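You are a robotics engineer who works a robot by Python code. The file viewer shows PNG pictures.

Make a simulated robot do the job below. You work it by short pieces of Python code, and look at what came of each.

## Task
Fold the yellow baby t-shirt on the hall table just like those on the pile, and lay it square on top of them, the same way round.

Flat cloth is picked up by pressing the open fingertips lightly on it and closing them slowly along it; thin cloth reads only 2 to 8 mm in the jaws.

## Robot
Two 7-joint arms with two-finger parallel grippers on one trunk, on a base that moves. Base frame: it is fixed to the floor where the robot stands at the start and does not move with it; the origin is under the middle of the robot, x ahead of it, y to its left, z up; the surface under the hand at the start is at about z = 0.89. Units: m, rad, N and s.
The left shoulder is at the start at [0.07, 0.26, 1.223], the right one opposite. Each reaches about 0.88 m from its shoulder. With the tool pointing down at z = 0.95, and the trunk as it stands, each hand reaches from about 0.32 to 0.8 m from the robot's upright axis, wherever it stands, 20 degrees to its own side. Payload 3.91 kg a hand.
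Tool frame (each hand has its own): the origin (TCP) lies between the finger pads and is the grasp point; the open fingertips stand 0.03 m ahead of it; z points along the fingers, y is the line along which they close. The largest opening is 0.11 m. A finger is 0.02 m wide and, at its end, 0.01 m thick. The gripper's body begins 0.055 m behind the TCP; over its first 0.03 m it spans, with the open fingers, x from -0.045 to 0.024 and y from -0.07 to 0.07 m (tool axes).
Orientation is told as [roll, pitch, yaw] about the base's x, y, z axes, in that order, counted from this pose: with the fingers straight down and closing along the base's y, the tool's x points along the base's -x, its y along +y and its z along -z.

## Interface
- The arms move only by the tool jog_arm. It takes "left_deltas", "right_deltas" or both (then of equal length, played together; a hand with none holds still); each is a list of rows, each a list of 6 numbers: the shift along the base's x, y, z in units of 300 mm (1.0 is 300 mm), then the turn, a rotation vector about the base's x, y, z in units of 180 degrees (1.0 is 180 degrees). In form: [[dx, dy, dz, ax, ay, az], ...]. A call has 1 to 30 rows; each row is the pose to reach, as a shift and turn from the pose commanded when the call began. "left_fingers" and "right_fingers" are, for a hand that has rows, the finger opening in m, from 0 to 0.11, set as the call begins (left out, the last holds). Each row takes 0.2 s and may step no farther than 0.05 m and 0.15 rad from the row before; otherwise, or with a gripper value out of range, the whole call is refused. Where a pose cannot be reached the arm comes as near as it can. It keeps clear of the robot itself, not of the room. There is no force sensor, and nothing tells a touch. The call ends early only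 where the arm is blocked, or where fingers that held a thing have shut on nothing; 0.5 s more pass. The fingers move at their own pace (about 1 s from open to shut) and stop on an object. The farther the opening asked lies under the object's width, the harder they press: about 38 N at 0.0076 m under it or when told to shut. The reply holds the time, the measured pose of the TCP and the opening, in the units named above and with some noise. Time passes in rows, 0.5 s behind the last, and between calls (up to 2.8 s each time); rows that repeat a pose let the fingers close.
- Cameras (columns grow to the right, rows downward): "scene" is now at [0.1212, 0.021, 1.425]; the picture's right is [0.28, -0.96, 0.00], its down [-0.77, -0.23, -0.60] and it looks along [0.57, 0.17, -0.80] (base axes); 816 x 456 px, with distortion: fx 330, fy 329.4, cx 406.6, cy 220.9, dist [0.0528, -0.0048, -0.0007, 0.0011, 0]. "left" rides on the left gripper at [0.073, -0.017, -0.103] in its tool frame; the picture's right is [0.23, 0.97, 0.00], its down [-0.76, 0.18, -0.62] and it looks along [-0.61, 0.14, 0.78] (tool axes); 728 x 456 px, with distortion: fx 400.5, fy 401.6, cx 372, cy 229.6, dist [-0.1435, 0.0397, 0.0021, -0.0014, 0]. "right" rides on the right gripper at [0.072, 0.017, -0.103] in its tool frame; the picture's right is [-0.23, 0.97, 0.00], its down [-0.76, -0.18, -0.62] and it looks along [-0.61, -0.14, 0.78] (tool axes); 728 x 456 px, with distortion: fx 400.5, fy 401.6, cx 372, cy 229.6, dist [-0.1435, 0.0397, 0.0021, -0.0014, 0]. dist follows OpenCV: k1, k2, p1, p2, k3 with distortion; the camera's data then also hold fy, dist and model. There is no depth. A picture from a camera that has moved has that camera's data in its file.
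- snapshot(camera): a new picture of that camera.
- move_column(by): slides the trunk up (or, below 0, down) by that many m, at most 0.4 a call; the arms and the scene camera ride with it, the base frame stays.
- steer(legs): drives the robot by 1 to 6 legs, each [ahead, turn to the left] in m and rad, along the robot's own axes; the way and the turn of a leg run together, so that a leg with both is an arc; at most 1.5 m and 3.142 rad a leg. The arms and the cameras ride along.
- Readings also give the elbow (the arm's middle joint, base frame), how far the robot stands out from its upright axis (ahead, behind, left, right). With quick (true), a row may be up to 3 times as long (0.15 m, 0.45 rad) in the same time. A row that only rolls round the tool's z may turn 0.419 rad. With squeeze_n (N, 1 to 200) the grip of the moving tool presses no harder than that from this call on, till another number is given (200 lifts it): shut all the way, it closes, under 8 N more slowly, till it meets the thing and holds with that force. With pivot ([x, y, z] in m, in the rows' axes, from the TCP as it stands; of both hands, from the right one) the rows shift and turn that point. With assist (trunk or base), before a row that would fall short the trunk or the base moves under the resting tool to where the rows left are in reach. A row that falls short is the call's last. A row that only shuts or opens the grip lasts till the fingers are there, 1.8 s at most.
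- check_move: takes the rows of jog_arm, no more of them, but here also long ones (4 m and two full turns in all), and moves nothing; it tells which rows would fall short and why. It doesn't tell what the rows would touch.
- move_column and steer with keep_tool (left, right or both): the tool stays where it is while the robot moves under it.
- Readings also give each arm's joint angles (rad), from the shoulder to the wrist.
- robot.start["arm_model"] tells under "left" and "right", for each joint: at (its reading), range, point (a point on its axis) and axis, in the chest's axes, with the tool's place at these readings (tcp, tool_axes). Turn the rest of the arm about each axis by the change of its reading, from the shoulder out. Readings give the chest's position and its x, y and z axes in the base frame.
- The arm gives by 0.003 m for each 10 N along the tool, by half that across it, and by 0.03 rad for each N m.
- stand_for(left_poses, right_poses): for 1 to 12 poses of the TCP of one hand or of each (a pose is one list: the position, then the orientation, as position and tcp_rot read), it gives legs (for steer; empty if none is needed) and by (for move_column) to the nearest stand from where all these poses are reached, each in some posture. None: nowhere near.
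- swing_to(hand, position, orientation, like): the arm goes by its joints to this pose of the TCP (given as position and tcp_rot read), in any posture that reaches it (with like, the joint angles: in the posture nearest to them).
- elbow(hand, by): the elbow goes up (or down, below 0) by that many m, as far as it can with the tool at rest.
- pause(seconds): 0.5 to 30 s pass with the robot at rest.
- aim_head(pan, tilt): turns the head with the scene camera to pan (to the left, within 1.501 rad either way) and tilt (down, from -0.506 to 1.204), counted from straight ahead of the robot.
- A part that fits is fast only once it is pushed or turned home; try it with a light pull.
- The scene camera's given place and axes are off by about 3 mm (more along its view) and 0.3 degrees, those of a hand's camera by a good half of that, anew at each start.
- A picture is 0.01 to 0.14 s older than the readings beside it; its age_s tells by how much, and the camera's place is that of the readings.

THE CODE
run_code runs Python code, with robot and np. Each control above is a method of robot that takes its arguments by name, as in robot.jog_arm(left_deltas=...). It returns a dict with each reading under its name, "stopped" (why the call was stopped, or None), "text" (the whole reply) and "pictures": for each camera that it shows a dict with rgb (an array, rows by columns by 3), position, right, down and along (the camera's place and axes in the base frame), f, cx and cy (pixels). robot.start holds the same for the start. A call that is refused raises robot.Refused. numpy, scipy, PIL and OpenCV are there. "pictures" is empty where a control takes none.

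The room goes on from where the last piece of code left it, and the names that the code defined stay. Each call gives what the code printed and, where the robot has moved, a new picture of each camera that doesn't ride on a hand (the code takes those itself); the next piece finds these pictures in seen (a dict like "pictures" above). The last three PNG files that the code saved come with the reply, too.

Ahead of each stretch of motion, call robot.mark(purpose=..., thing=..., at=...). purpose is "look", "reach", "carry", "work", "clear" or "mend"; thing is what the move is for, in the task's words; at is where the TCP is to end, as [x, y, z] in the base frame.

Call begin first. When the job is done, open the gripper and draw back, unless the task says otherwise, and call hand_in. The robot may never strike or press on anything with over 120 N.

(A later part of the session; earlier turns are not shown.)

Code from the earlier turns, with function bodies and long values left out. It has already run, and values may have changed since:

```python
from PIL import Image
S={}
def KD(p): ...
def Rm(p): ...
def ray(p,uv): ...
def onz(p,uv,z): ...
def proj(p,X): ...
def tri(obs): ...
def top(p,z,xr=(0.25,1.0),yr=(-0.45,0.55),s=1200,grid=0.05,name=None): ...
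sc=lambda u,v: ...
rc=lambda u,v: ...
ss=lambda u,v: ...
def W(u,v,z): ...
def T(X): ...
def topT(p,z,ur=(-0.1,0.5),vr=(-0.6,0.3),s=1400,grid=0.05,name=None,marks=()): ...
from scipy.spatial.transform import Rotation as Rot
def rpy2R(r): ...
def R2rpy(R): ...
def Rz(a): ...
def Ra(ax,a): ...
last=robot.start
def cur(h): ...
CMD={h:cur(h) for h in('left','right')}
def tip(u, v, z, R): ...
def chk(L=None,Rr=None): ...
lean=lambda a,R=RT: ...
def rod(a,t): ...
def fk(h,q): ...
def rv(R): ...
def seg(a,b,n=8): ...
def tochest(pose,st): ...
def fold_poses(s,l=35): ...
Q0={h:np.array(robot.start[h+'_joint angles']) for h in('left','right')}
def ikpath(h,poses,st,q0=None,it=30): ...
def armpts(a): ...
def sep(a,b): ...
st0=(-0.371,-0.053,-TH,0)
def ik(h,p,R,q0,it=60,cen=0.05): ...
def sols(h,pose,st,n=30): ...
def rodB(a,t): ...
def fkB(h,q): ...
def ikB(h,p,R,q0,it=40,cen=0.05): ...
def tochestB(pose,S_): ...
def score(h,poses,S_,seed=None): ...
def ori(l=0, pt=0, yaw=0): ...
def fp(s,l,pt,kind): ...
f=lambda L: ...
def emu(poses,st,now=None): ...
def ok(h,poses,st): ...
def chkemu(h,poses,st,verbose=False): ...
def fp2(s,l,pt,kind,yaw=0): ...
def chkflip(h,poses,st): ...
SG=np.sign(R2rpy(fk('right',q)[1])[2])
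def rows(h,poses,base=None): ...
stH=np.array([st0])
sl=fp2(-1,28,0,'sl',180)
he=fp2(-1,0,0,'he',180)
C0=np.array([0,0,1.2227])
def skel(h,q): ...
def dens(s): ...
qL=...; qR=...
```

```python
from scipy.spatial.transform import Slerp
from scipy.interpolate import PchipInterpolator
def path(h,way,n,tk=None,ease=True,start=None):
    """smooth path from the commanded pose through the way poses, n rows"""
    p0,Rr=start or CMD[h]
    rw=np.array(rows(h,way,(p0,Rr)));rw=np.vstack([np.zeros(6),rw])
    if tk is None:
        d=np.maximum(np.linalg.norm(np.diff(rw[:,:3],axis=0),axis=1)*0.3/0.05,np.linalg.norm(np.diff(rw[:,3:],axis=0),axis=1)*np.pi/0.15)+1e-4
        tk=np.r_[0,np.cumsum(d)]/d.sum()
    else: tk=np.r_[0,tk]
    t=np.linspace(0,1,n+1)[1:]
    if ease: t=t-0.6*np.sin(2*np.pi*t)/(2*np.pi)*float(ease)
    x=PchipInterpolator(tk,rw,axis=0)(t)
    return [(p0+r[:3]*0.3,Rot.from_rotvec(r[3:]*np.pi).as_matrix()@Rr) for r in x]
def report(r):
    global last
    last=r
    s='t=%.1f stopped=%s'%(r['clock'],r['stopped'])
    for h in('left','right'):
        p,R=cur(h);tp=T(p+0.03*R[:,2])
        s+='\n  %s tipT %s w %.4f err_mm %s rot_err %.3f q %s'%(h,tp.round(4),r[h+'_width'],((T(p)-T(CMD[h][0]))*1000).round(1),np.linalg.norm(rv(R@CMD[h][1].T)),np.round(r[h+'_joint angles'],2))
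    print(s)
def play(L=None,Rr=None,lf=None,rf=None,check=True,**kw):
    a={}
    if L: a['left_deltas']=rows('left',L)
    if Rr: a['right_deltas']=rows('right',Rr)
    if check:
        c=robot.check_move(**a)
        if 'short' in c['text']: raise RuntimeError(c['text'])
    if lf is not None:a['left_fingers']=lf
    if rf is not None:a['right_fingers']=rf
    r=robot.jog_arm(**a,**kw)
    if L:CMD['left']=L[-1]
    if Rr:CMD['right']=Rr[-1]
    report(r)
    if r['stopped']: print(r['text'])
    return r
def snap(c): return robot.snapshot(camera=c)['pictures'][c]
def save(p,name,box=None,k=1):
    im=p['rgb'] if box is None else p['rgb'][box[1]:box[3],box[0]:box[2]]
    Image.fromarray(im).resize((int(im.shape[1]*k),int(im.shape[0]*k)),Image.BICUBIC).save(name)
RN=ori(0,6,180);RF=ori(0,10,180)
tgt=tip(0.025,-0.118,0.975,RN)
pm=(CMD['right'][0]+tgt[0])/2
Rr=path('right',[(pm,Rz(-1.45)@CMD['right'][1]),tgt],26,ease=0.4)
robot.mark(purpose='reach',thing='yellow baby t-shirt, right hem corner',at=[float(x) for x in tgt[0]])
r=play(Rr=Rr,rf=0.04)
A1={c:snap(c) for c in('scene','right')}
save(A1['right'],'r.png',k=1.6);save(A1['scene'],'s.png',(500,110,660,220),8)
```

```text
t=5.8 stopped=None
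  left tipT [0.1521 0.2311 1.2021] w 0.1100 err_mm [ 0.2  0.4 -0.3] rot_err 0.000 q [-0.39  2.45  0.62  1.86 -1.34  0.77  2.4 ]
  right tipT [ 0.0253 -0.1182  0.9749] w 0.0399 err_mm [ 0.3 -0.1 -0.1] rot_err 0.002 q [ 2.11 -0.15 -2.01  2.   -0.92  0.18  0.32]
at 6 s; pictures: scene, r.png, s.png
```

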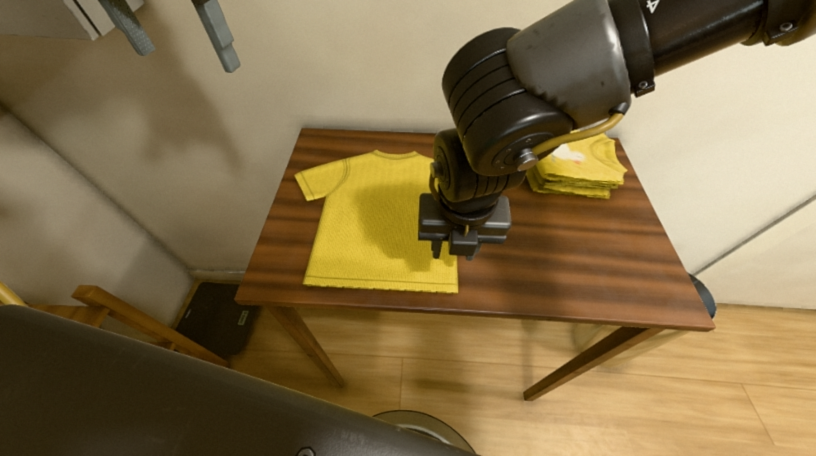

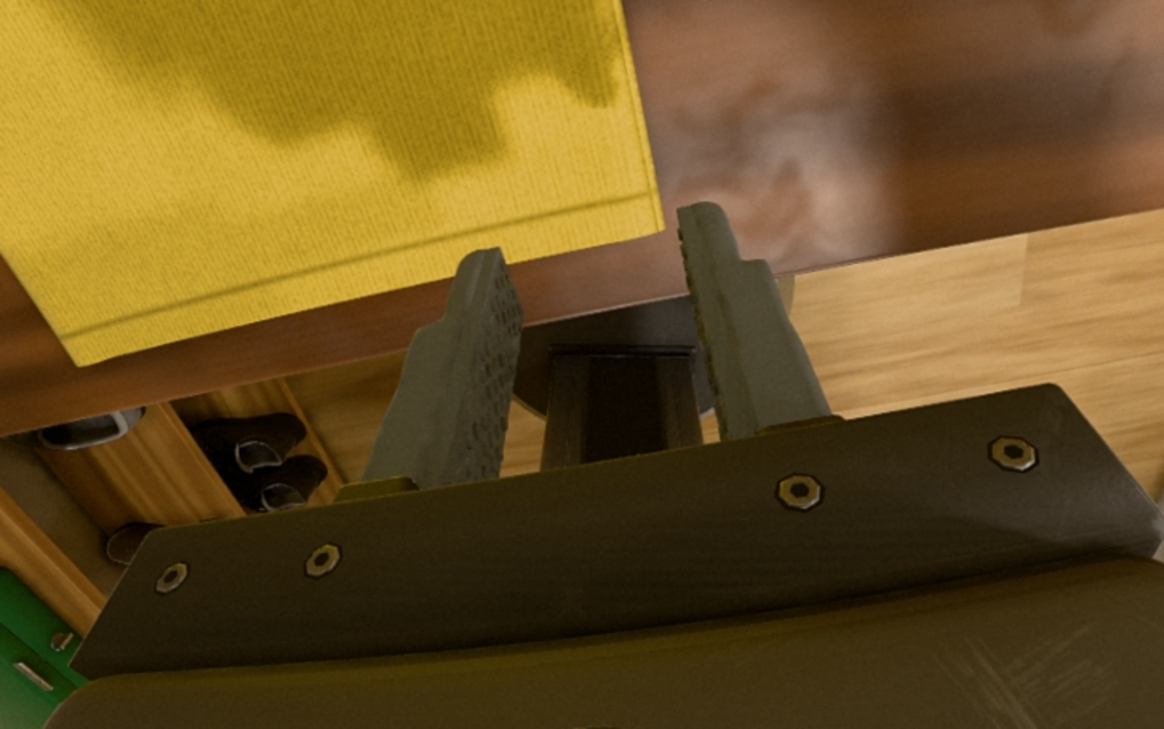

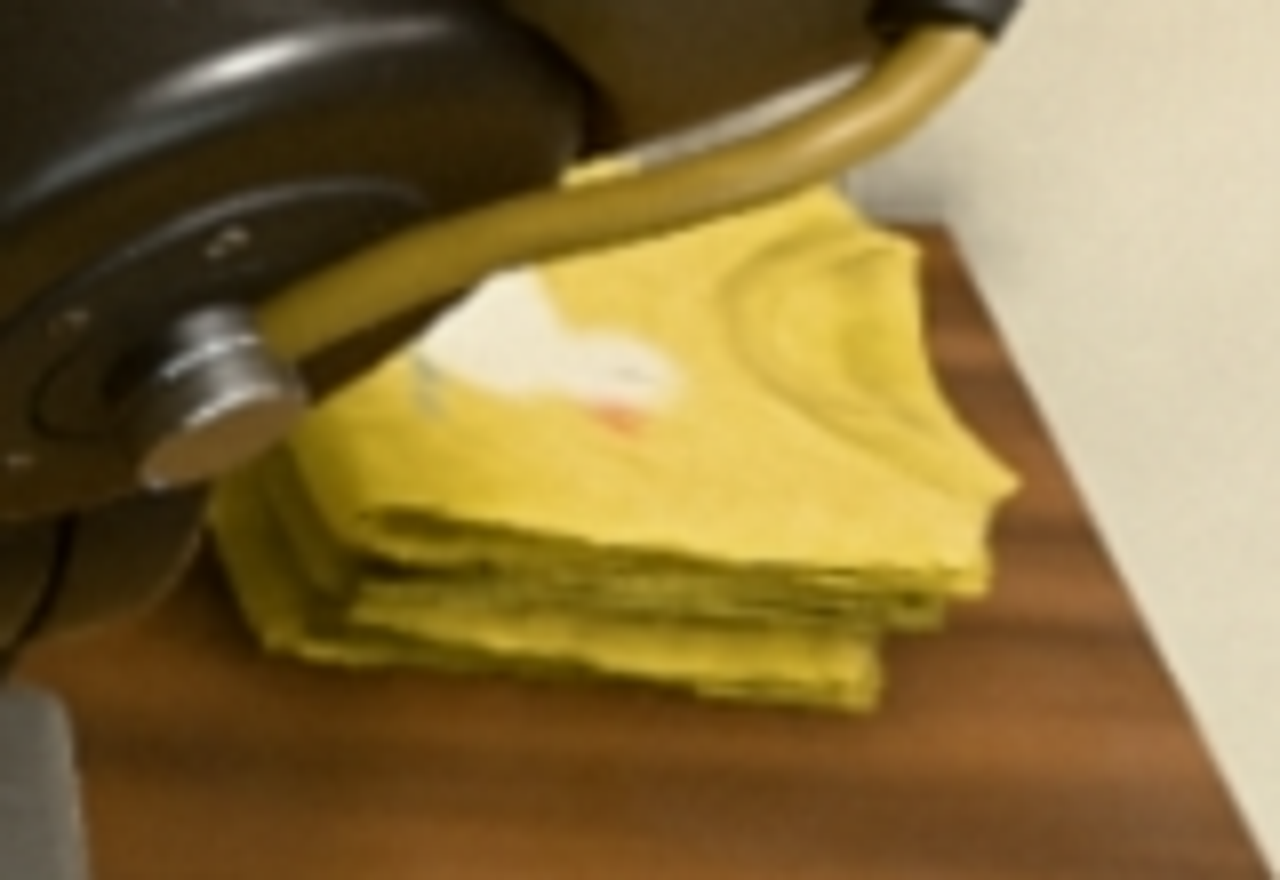

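```python
po=tip(0.19,-0.06,1.15,RF);m,q=score('left',[po],stH);q=q[0,0];print(q.round(2),m)
qr=np.array(last['right_joint angles'])
for t in np.linspace(0,1,9):
    qq=Q0['left']+(q-Q0['left'])*t;s_=skel('left',qq);print('T',T(s_[-1]).round(2),'wrist',T(s_[-2]).round(2),'sep',np.linalg.norm(dens(s_)[:,None]-dens(skel('right',qr))[None],axis=2).min().round(2))
tg=tip(0.25,-0.19,0.975,RF)
robot.mark(purpose='reach',thing='yellow baby t-shirt, right sleeve',at=[float(x) for x in tg[0]])
r=robot.swing_to(hand='left',position=[float(x) for x in po[0]],orientation=[float(x) for x in R2rpy(po[1])],like=[float(x) for x in q])
CMD['left']=po;report(r);print(r['text'])
A2={c:snap(c) for c in('scene','left')}
save(A2['left'],'l.png',k=1.6)
```

```text
[ 2.39  0.17 -2.15  1.7  -1.09  0.57  0.12] [[0.37717896]]
T [0.15 0.23 1.23] wrist [0.15 0.23 1.42] sep 0.38
T [0.13 0.34 1.22] wrist [0.11 0.39 1.41] sep 0.38
T [0.12 0.38 1.16] wrist [0.09 0.47 1.32] sep 0.38
T [0.14 0.33 1.09] wrist [0.12 0.46 1.23] sep 0.38
T [0.17 0.22 1.07] wrist [0.18 0.37 1.18] sep 0.37
T [0.18 0.09 1.08] wrist [0.22 0.23 1.19] sep 0.26
T [ 0.17 -0.02  1.1 ] wrist [0.22 0.1  1.24] sep 0.18
T [ 0.16 -0.07  1.13] wrist [ 0.19 -0.    1.31] sep 0.16
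T [ 0.18 -0.06  1.18] wrist [ 0.15 -0.06  1.37] sep 0.19
t=13.7 stopped=None
  left tipT [ 0.19   -0.0603  1.1501] w 0.1100 err_mm [ 0.1 -0.2  0.2] rot_err 0.004 q [ 2.37  0.18 -2.11  1.69 -1.13  0.56  0.1 ]
  right tipT [ 0.0247 -0.1183  0.975 ] w 0.0399 err_mm [-0.3 -0.3 -0. ] rot_err 0.001 q [ 2.11 -0.15 -2.01  2.01 -0.92  0.18  0.32]
clock: 13.7
left_position: [0.5429, 0.1205, 1.1797]
left_tcp_rot: [0.002, 0.173, -2.913]
left_width: 0.11
left_joint angles: [2.365, 0.182, -2.112, 1.688, -1.134, 0.559, 0.105]
left_elbow: [0.346, 0.303, 1.481]
right_position: [0.3973, 0.0265, 1.0048]
right_tcp_rot: [0.0, 0.105, -2.909]
right_width: 0.0399
right_joint angles: [2.108, -0.148, -2.012, 2.009, -0.92, 0.178, 0.323]
right_elbow: [0.395, -0.176, 1.401]
trunk travel left (down, up): [-0.733, 0.207]
robot x, y, heading: [0.0035, 0.0007, 0.001]
stands out: [0.62, 0.28, 0.37, 0.32]
chest position: [0.0002, 0.0001, 1.2228]
chest axes: [[1.0, 0.0, -0.0002], [0.0, 1.0, -0.0001], [0.0002, 0.0001, 1.0]]
head pan, tilt: [0.284, 0.929]
at 14 s; pictures: scene, l.png
```

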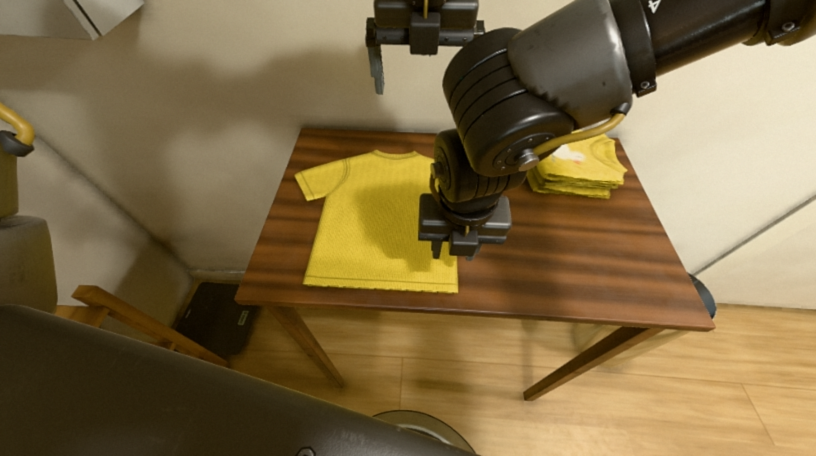

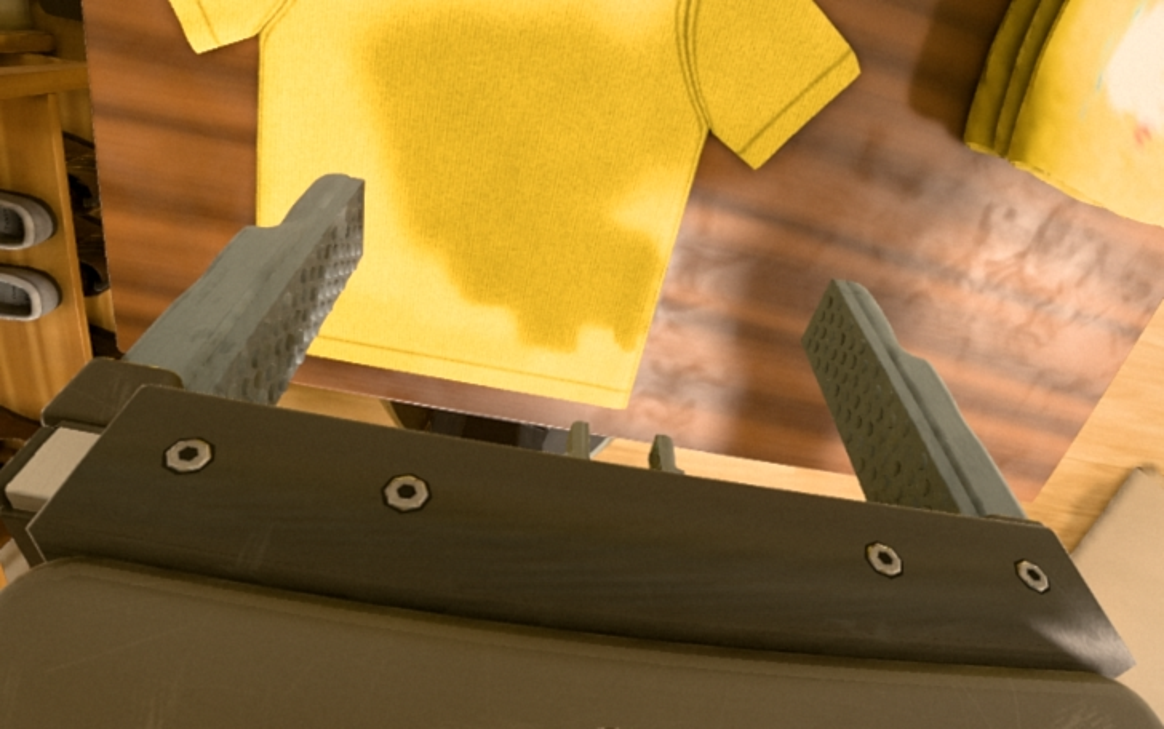

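```python
d16=lambda u,v:((u+.5)/1.6-.5,(v+.5)/1.6-.5)
def show(nm,obs):
    X,e=tri(obs);print(nm,T(X).round(4),e)
show('hemR',[(A2['left'],d16(626,408)),(A1['right'],d16(664,230))])
show('hemR+s',[(A2['left'],d16(626,408)),(A1['right'],d16(664,230)),(S['scene'],ss(941,864))])
show('hemL',[(A1['right'],d16(79,367)),(S['scene'],ss(165,821))])
show('cufRlo',[(A2['left'],d16(755,169)),(S['right'],(455,164)),(S['scene'],ss(1015,438))])
show('cufRhi',[(A2['left'],d16(860,72)),(S['right'],(442,220)),(S['scene'],ss(1110,316))])
show('beak',[(A2['left'],d16(1142,134)),(S['scene'],sc(615,415)),(S['right'],rc(548,546))])
show('tableNR',[(A2['left'],d16(1030,502)),(S['right'],(121,140))])
for z in(0.888,0.89,0.892):
    print(z,'near edge u: right',T(onz(A1['right'],[d16(30,431),d16(250,383),d16(600,310),d16(900,256),d16(1150,211)],z))[:,0].round(4),'left',T(onz(A2['left'],[d16(420,403),d16(720,451),d16(840,470)],z))[:,0].round(4))
save(A1['right'],'r.png',(340,60,460,180),8)
save(A2['left'],'l.png',(400,0,728,160),4)
topT(A2['left'],0.96,ur=(0.15,0.45),vr=(-0.5,-0.2),s=3000,grid=0.02,name='t2.png');
```

```text
hemR [ 1.000e-04 -1.371e-01  8.948e-01] [array([-0.8,  0.6]), array([ 1. , -1.8])]
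hemR+s [-6.000e-04 -1.367e-01  8.934e-01] [array([-1.4,  0.4]), array([ 0.2, -1.5]), array([ 0.7, -0. ])]
hemL [-0.0015  0.1331  0.8955] [array([-3.2, -0.3]), array([0.7, 1. ])]
cufRlo [ 0.1879 -0.1735  0.8964] [array([-0.8,  0.1]), array([0.4, 0.9]), array([0.4, 0.4])]
cufRhi [ 0.2602 -0.2184  0.8971] [array([-0.3, -0.1]), array([-0.2, -0.3]), array([ 0.1, -0.2])]
beak [ 0.2756 -0.3793  0.9492] [array([0.1, 0.2]), array([0.2, 0.6]), array([0.8, 0.7])]
tableNR [-0.0304 -0.5348  0.8874] [array([-0.2, -0.1]), array([-0.1,  0.2])]
0.888 near edge u: right [-0.0329 -0.0322 -0.0312 -0.0321 -0.0317] left [-0.0292 -0.0273 -0.0272]
0.89 near edge u: right [-0.0319 -0.0312 -0.0302 -0.0311 -0.0306] left [-0.0279 -0.026  -0.0259]
0.892 near edge u: right [-0.0309 -0.0302 -0.0292 -0.0301 -0.0296] left [-0.0266 -0.0247 -0.0246]
at 14 s; pictures: r.png, l.png, t2.png
```

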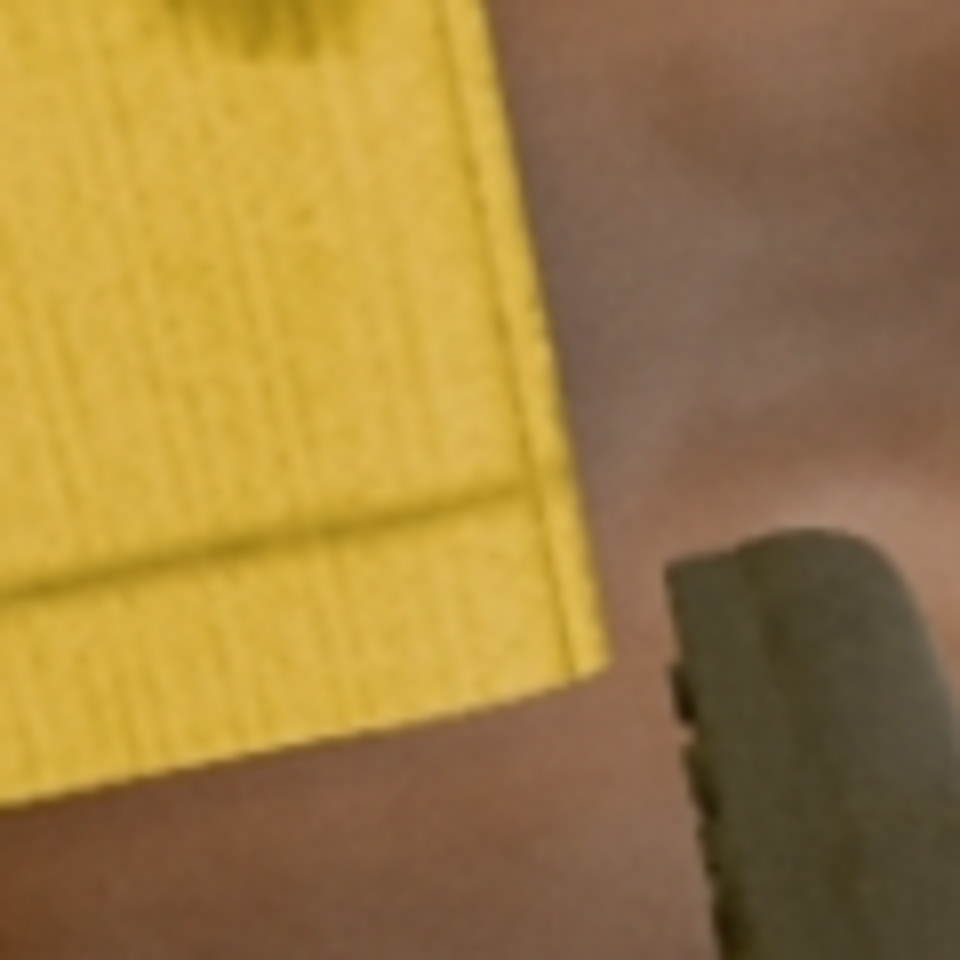

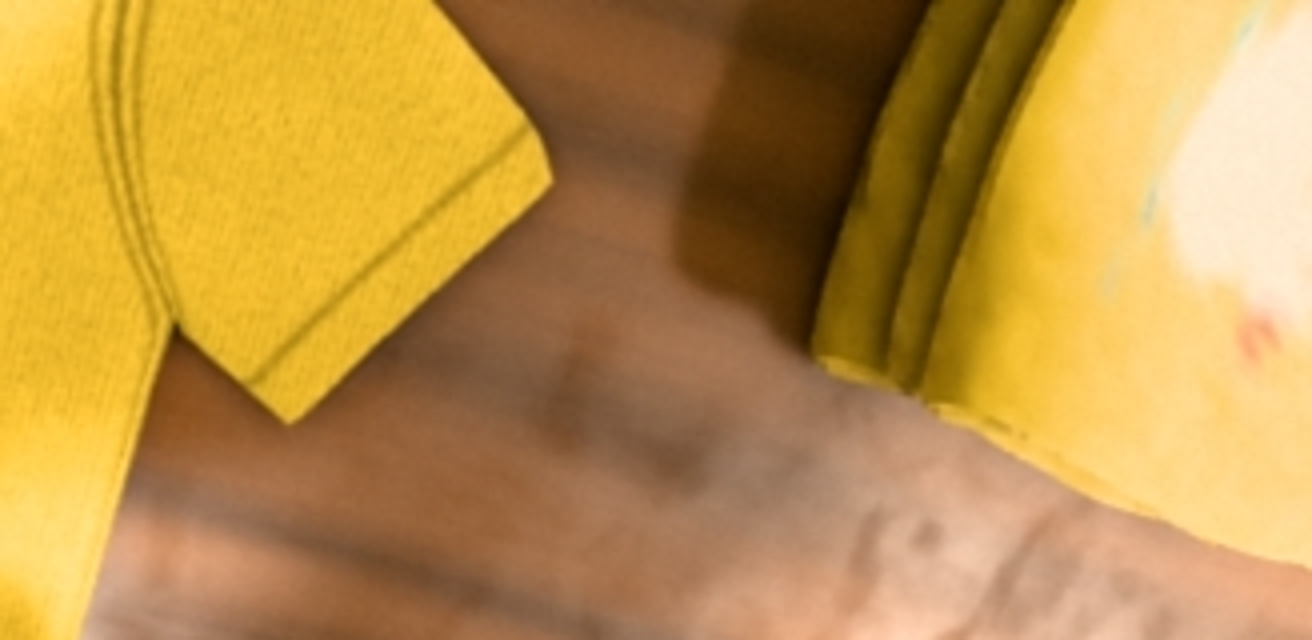

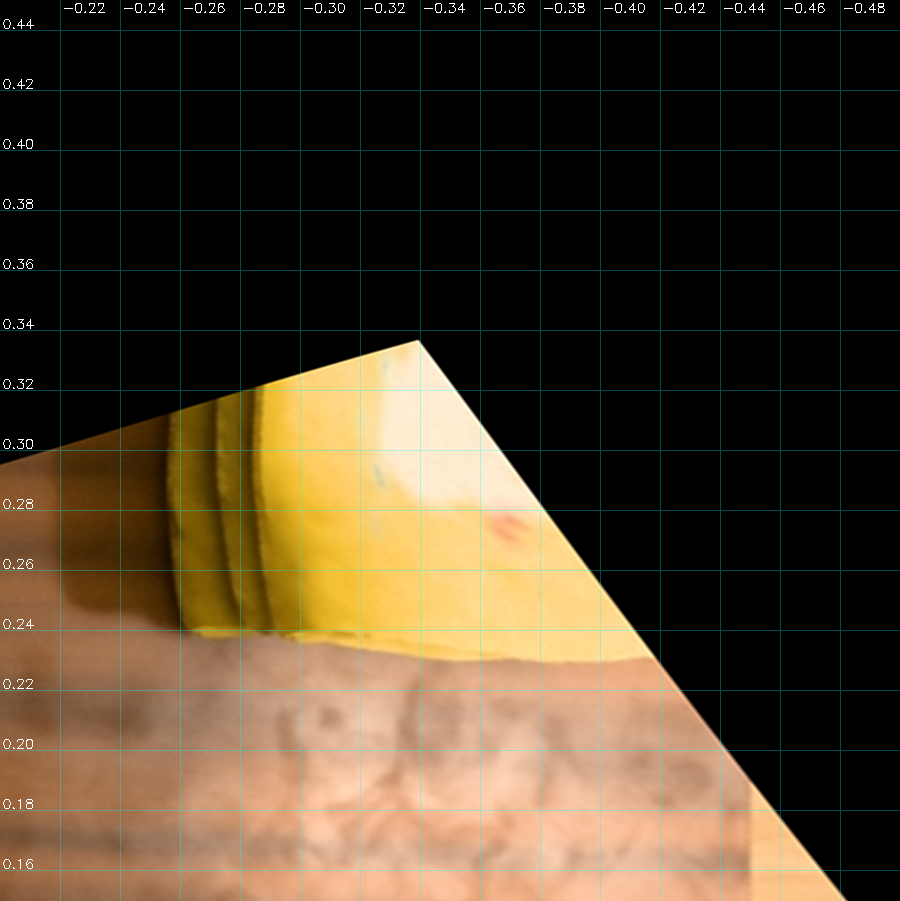

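```python
gL=(0.25,-0.183);gR=(0.025,-0.113)
L=path('left',[tip(0.245,-0.165,1.0,RF),tip(*gL,0.915,RF)],14)
Rr=path('right',[tip(*gR,0.915,RN)],14)
robot.mark(purpose='reach',thing='yellow baby t-shirt, right sleeve and hem corner',at=[float(x) for x in tip(*gL,0.892,RF)[0]])
r=play(L,Rr,lf=0.04)
A3={c:snap(c) for c in('left','right')}
save(A3['left'],'l.png',k=1.6);save(A3['right'],'r.png',k=1.6)
# test the whole two-handed fold from here
a=[tip(*gL,0.892,RF),tip(0.25,-0.076,0.98,ori(-14,10,180)),tip(0.25,0.02,0.905,ori(-28,10,180)),tip(0.25,0.07,0.92,ori(-28,10,180))]
b=[tip(*gR,0.892,RN),tip(0.025,-0.076,0.925,RN),tip(0.025,-0.04,0.905,RN),tip(0.025,-0.005,0.91,RN)]
print(robot.check_move(left_deltas=rows('left',a),right_deltas=rows('right',b))['text'])
```

```text
t=17.0 stopped=None
  left tipT [ 0.2499 -0.1832  0.9151] w 0.0401 err_mm [-0.  -0.2  0.2] rot_err 0.003 q [ 1.8  -0.16 -2.2   1.1  -1.04  0.32 -0.01]
  right tipT [ 0.0254 -0.1131  0.9152] w 0.0399 err_mm [ 0.3 -0.1  0.2] rot_err 0.001 q [ 1.99 -0.21 -2.1   1.96 -0.89  0.06  0.31]
every row is in reach
at 17 s; pictures: scene, l.png, r.png
```

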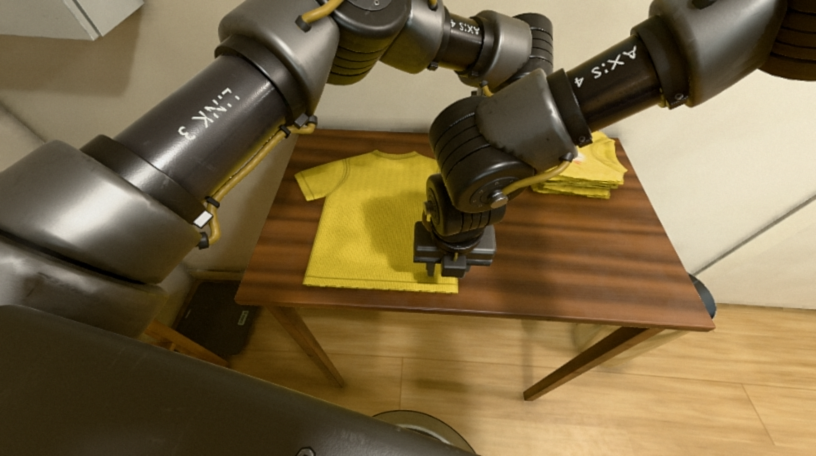

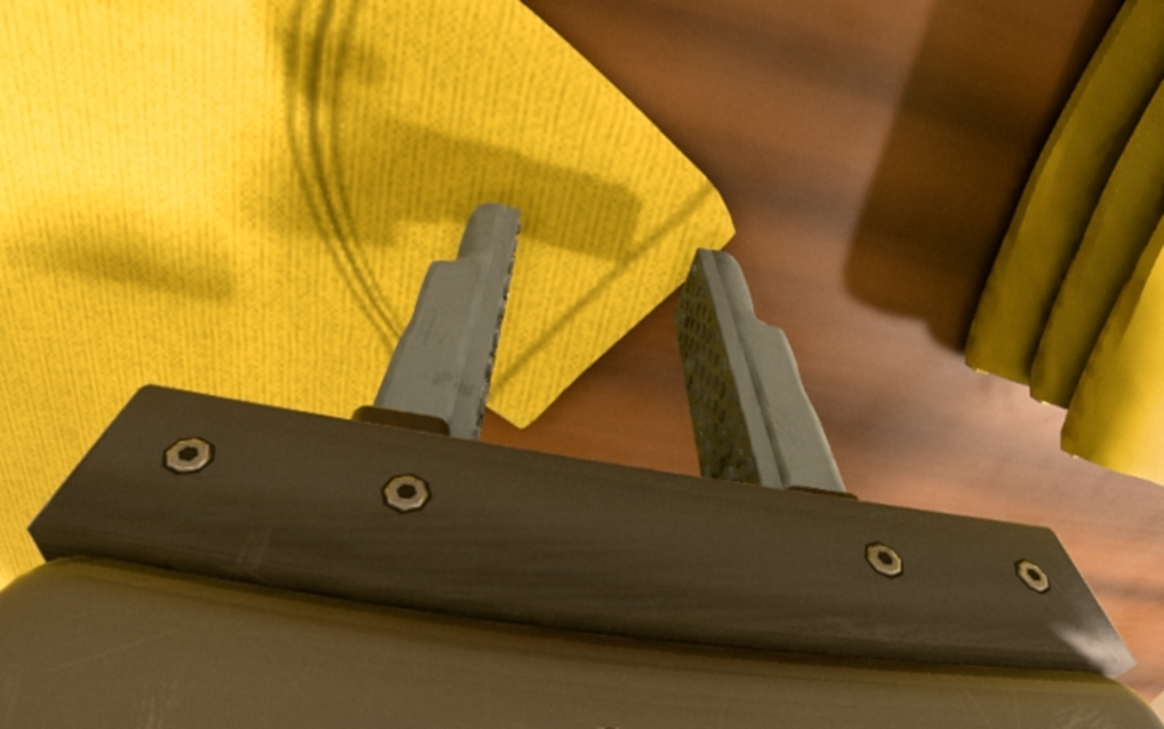

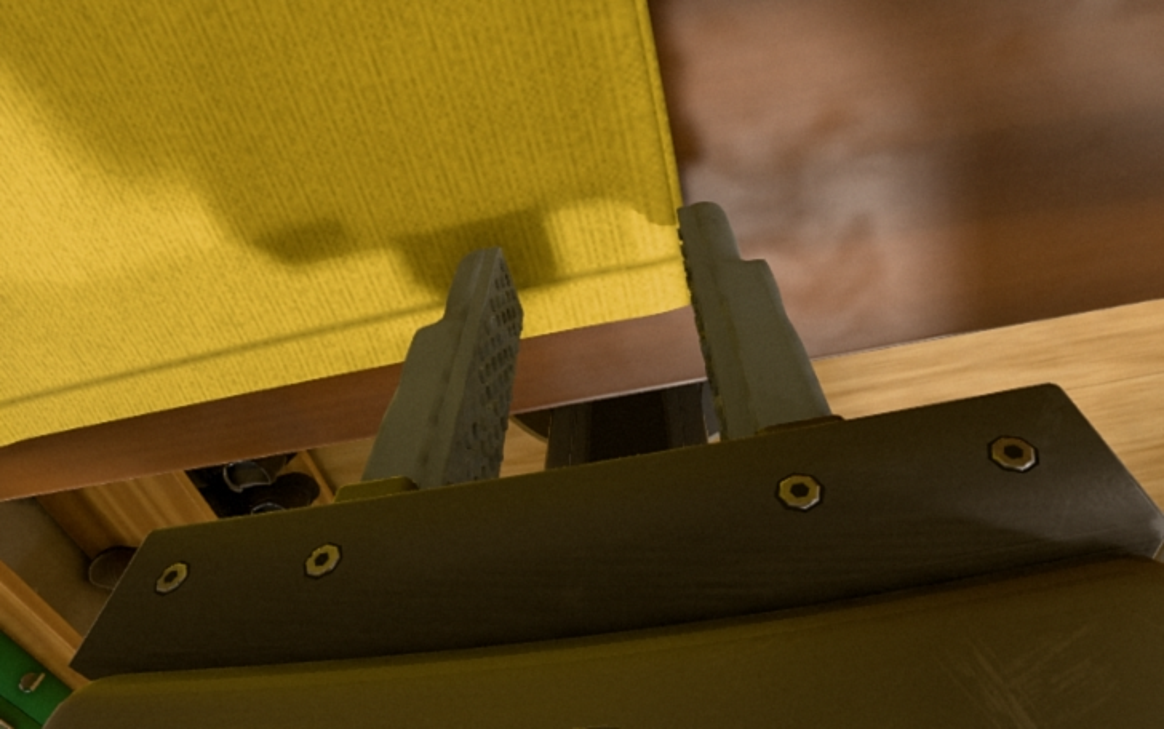

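```python
show('cufRlo',[(A2['left'],(400+(290+.5)/4-.5,(425+.5)/4-.5)),(A3['left'],d16(523,428))])
show('cufRhi',[(A2['left'],(400+(552+.5)/4-.5,(181+.5)/4-.5)),(A3['left'],d16(735,232))])
for z in(0.888,0.892,0.896):
    print(z,'hem u',T(onz(A3['right'],[d16(200,402),d16(600,322)],z))[:,0].round(4),T(onz(A1['right'],[d16(200,339),d16(600,243)],z))[:,0].round(4),'side v',T(onz(A3['right'],[d16(662,90)],z))[:,1].round(4),'table u',T(onz(A3['right'],[d16(100,483),d16(600,399),d16(1000,324)],z))[:,0].round(4))
L=path('left',[tip(*gL,0.8925,RF)],5);Rr=path('right',[tip(*gR,0.892,RN)],5)
r=play(L,Rr)
A4={c:snap(c) for c in('left','right')}
save(A4['left'],'l.png',k=1.6);save(A4['right'],'r.png',k=1.6)
```

```text
cufRlo [ 0.1874 -0.1759  0.8932] [array([0.1, 0.1]), array([-0.1, -0.1])]
cufRhi [ 0.2605 -0.2214  0.8917] [array([-0.1, -0. ]), array([0.1, 0.1])]
0.888 hem u [-0.0054 -0.005 ] [-0.006  -0.0035] side v [-0.137] table u [-0.0318 -0.0324 -0.0308]
0.892 hem u [-0.0032 -0.0029] [-0.0044 -0.0019] side v [-0.1368] table u [-0.0291 -0.0296 -0.0281]
0.896 hem u [-0.0011 -0.0008] [-0.0029 -0.0004] side v [-0.1367] table u [-0.0263 -0.0268 -0.0254]
t=18.4 stopped=None
  left tipT [ 0.2498 -0.183   0.8942] w 0.0401 err_mm [-0.2  0.   1.7] rot_err 0.002 q [ 1.73 -0.16 -2.16  1.06 -1.08  0.26 -0.06]
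  right tipT [ 0.0244 -0.1131  0.8931] w 0.0399 err_mm [-0.7 -0.1  1.1] rot_err 0.003 q [ 1.9  -0.2  -2.09  1.94 -0.94  0.    0.29]
at 18 s; pictures: scene, l.png, r.png
```

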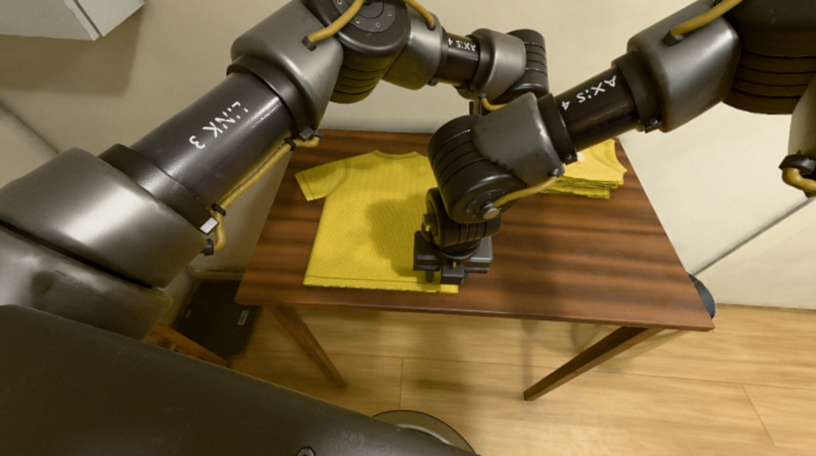

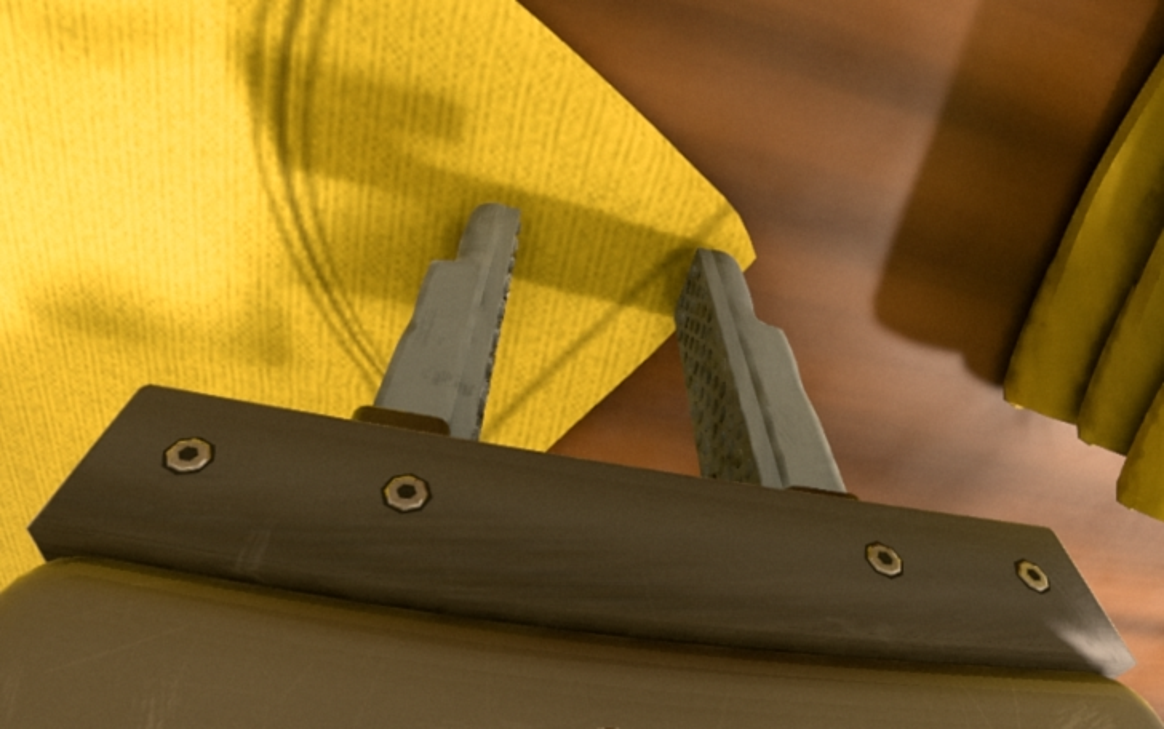

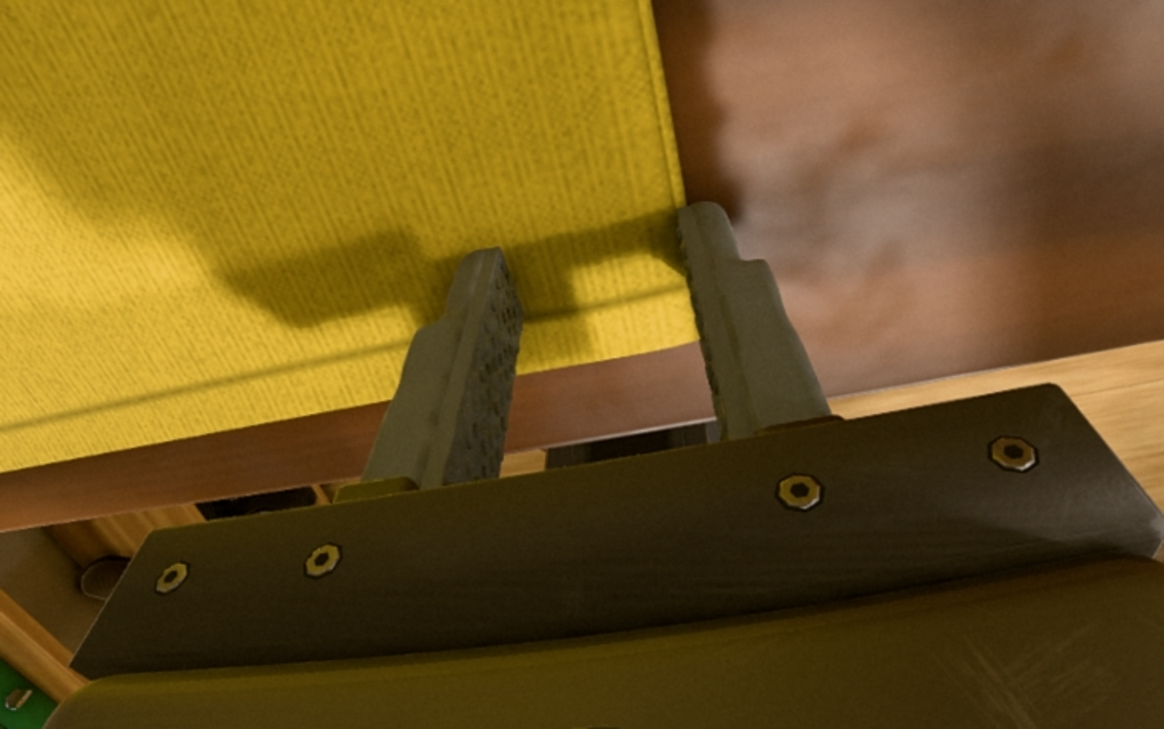

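```python
robot.mark(purpose='reach',thing='yellow baby t-shirt, right sleeve',at=[float(x) for x in tip(0.25,-0.165,0.8925,RF)[0]])
L=path('left',[tip(0.25,-0.165,0.8925,RF)],5,ease=False)
r=play(L,lf=0.0,squeeze_n=6)
B={c:snap(c) for c in('left','right')}
save(B['left'],'l.png',k=1.6)
```

```text
t=20.2 stopped=None
  left tipT [ 0.2502 -0.1654  0.8941] w 0.0184 err_mm [ 0.1 -0.1  1.6] rot_err 0.007 q [ 1.74 -0.1  -2.14  1.15 -1.07  0.22 -0.04]
  right tipT [ 0.0244 -0.1133  0.893 ] w 0.0399 err_mm [-0.6 -0.4  1. ] rot_err 0.003 q [ 1.9  -0.2  -2.09  1.94 -0.94  0.    0.29]
at 20 s; pictures: scene, l.png
```

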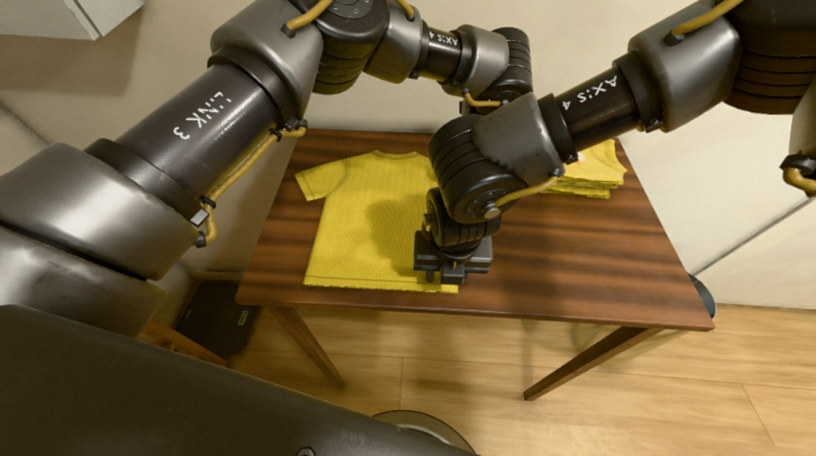

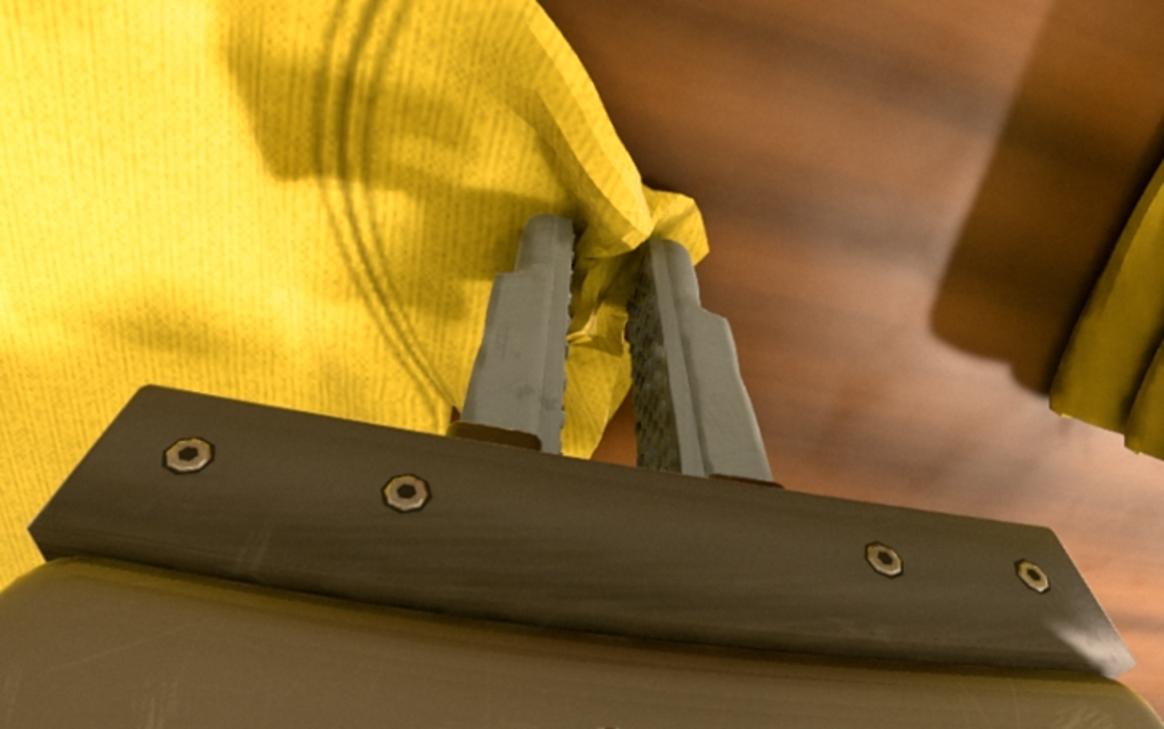

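```python
r0=robot.snapshot(camera='left');print(r0.get('left_width'),r0.get('clock'))
robot.mark(purpose='reach',thing='yellow baby t-shirt, right hem corner',at=[float(x) for x in tip(0.025,-0.098,0.8915,RN)[0]])
Rr=path('right',[tip(0.025,-0.098,0.8915,RN)],10,ease=False);Rr+= [Rr[-1]]*2
r=play(None,Rr,rf=0.0,squeeze_n=6)
B={c:snap(c) for c in('left','right')}
save(B['left'],'l.png',(230,50,520,310),4);save(B['right'],'r.png',(230,50,520,310),4)
```

```text
None None
t=22.9 stopped=None
  left tipT [ 0.2497 -0.1653  0.8942] w 0.0036 err_mm [-0.3 -0.3  1.7] rot_err 0.003 q [ 1.74 -0.11 -2.15  1.14 -1.08  0.22 -0.04]
  right tipT [ 0.0244 -0.0977  0.8931] w 0.0036 err_mm [-0.7  0.2  1.6] rot_err 0.005 q [ 1.9  -0.24 -2.08  1.91 -0.95  0.02  0.3 ]
at 23 s; pictures: scene, l.png, r.png
```

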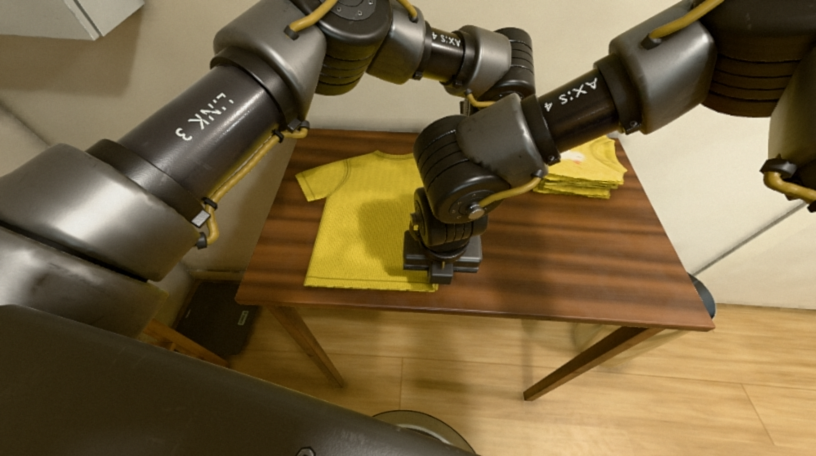

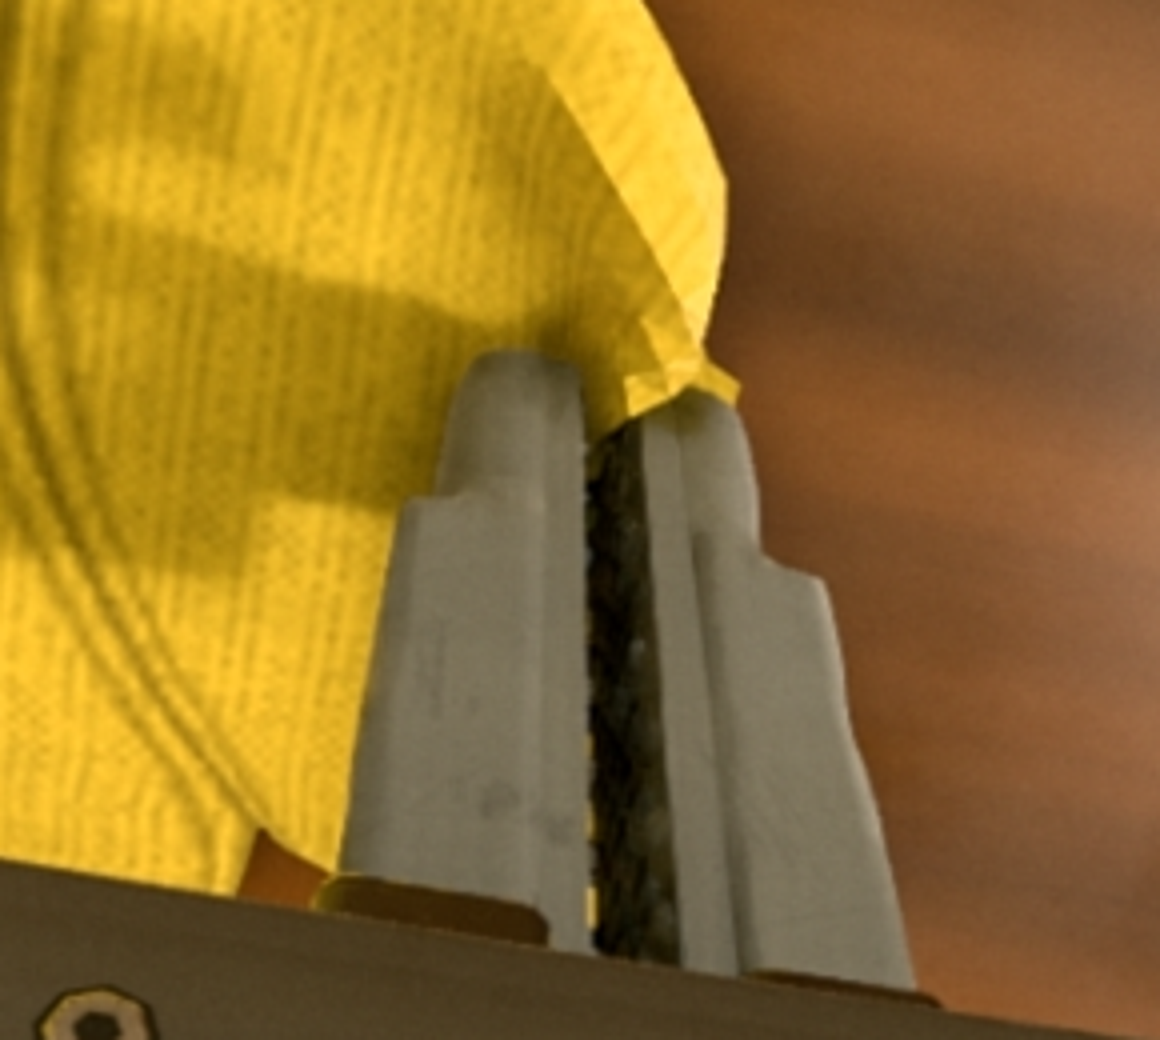

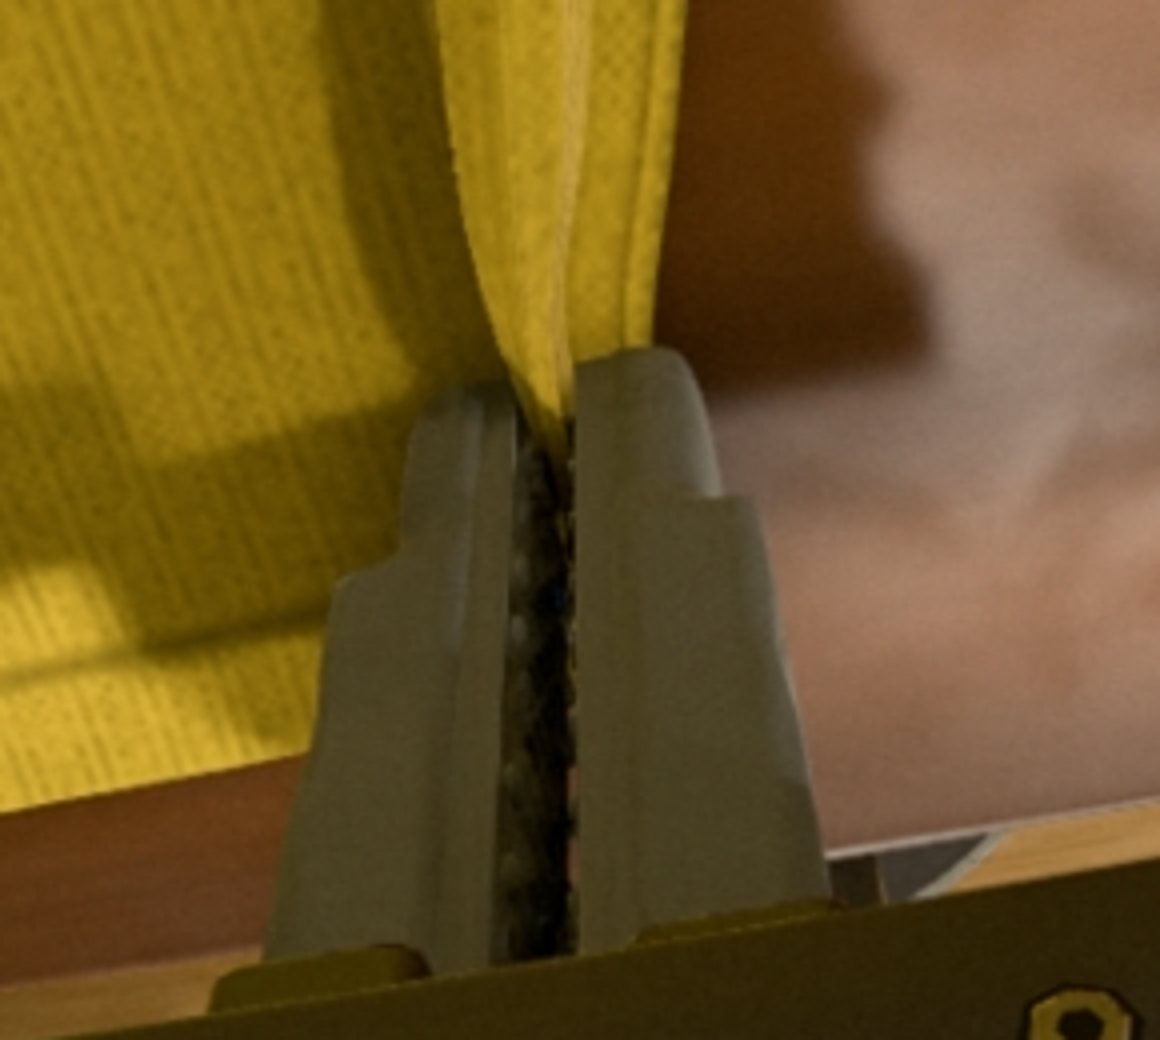

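```python
for z in(0.94,0.945,0.95):
    print(z)
    for nm,uv in dict(neckFar=(920,243),neckNear=(1018,487),shFar=(815,172),shNear=(988,580),edgeFarL=(290,152),edgeFarM=(600,160),edgeNearM=(700,558),edgeNearL=(385,512),foldM=(255,330),collarF=(722,300)).items():
        print('  ',nm,T(onz(S['scene'],[sc(*uv)],z))[0,:2].round(4),end='')
    print()
    print('   left cam near edge',T(onz(A2['left'],[(400+1300/4,563/4),(400+1150/4,515/4),(400+1000/4,440/4)],z))[:,:2].round(4).tolist())
topT(S['scene'],0.947,ur=(0.17,0.43),vr=(-0.52,-0.26),s=3400,grid=0.02,name='t2.png');
```

```text
0.94
   neckFar [ 0.3591 -0.4823]   neckNear [ 0.2648 -0.4773]   shFar [ 0.3889 -0.4633]   shNear [ 0.2318 -0.4597]   edgeFarL [ 0.3933 -0.3213]   edgeFarM [ 0.3925 -0.4064]   edgeNearM [ 0.2365 -0.3935]   edgeNearL [ 0.2493 -0.3203]   foldM [ 0.317  -0.2992]   collarF [ 0.3338 -0.4242]
   left cam near edge [[0.2306, -0.4371], [0.23, -0.3855], [0.2353, -0.3338]]
0.945
   neckFar [ 0.3529 -0.478 ]   neckNear [ 0.2595 -0.473 ]   shFar [ 0.3824 -0.4592]   shNear [ 0.2269 -0.4556]   edgeFarL [ 0.3866 -0.3186]   edgeFarM [ 0.3859 -0.4028]   edgeNearM [ 0.2315 -0.3901]   edgeNearL [ 0.2442 -0.3176]   foldM [ 0.3112 -0.2967]   collarF [ 0.3278 -0.4204]
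   left cam near edge [[0.2307, -0.4316], [0.2301, -0.3806], [0.2353, -0.3297]]
0.95
   neckFar [ 0.3466 -0.4736]   neckNear [ 0.2542 -0.4687]   shFar [ 0.3758 -0.455 ]   shNear [ 0.2219 -0.4515]   edgeFarL [ 0.38   -0.3159]   edgeFarM [ 0.3793 -0.3992]   edgeNearM [ 0.2265 -0.3867]   edgeNearL [ 0.2391 -0.3149]   foldM [ 0.3054 -0.2943]   collarF [ 0.3218 -0.4167]
   left cam near edge [[0.2308, -0.426], [0.2302, -0.3758], [0.2354, -0.3256]]
at 23 s; pictures: t2.png
```

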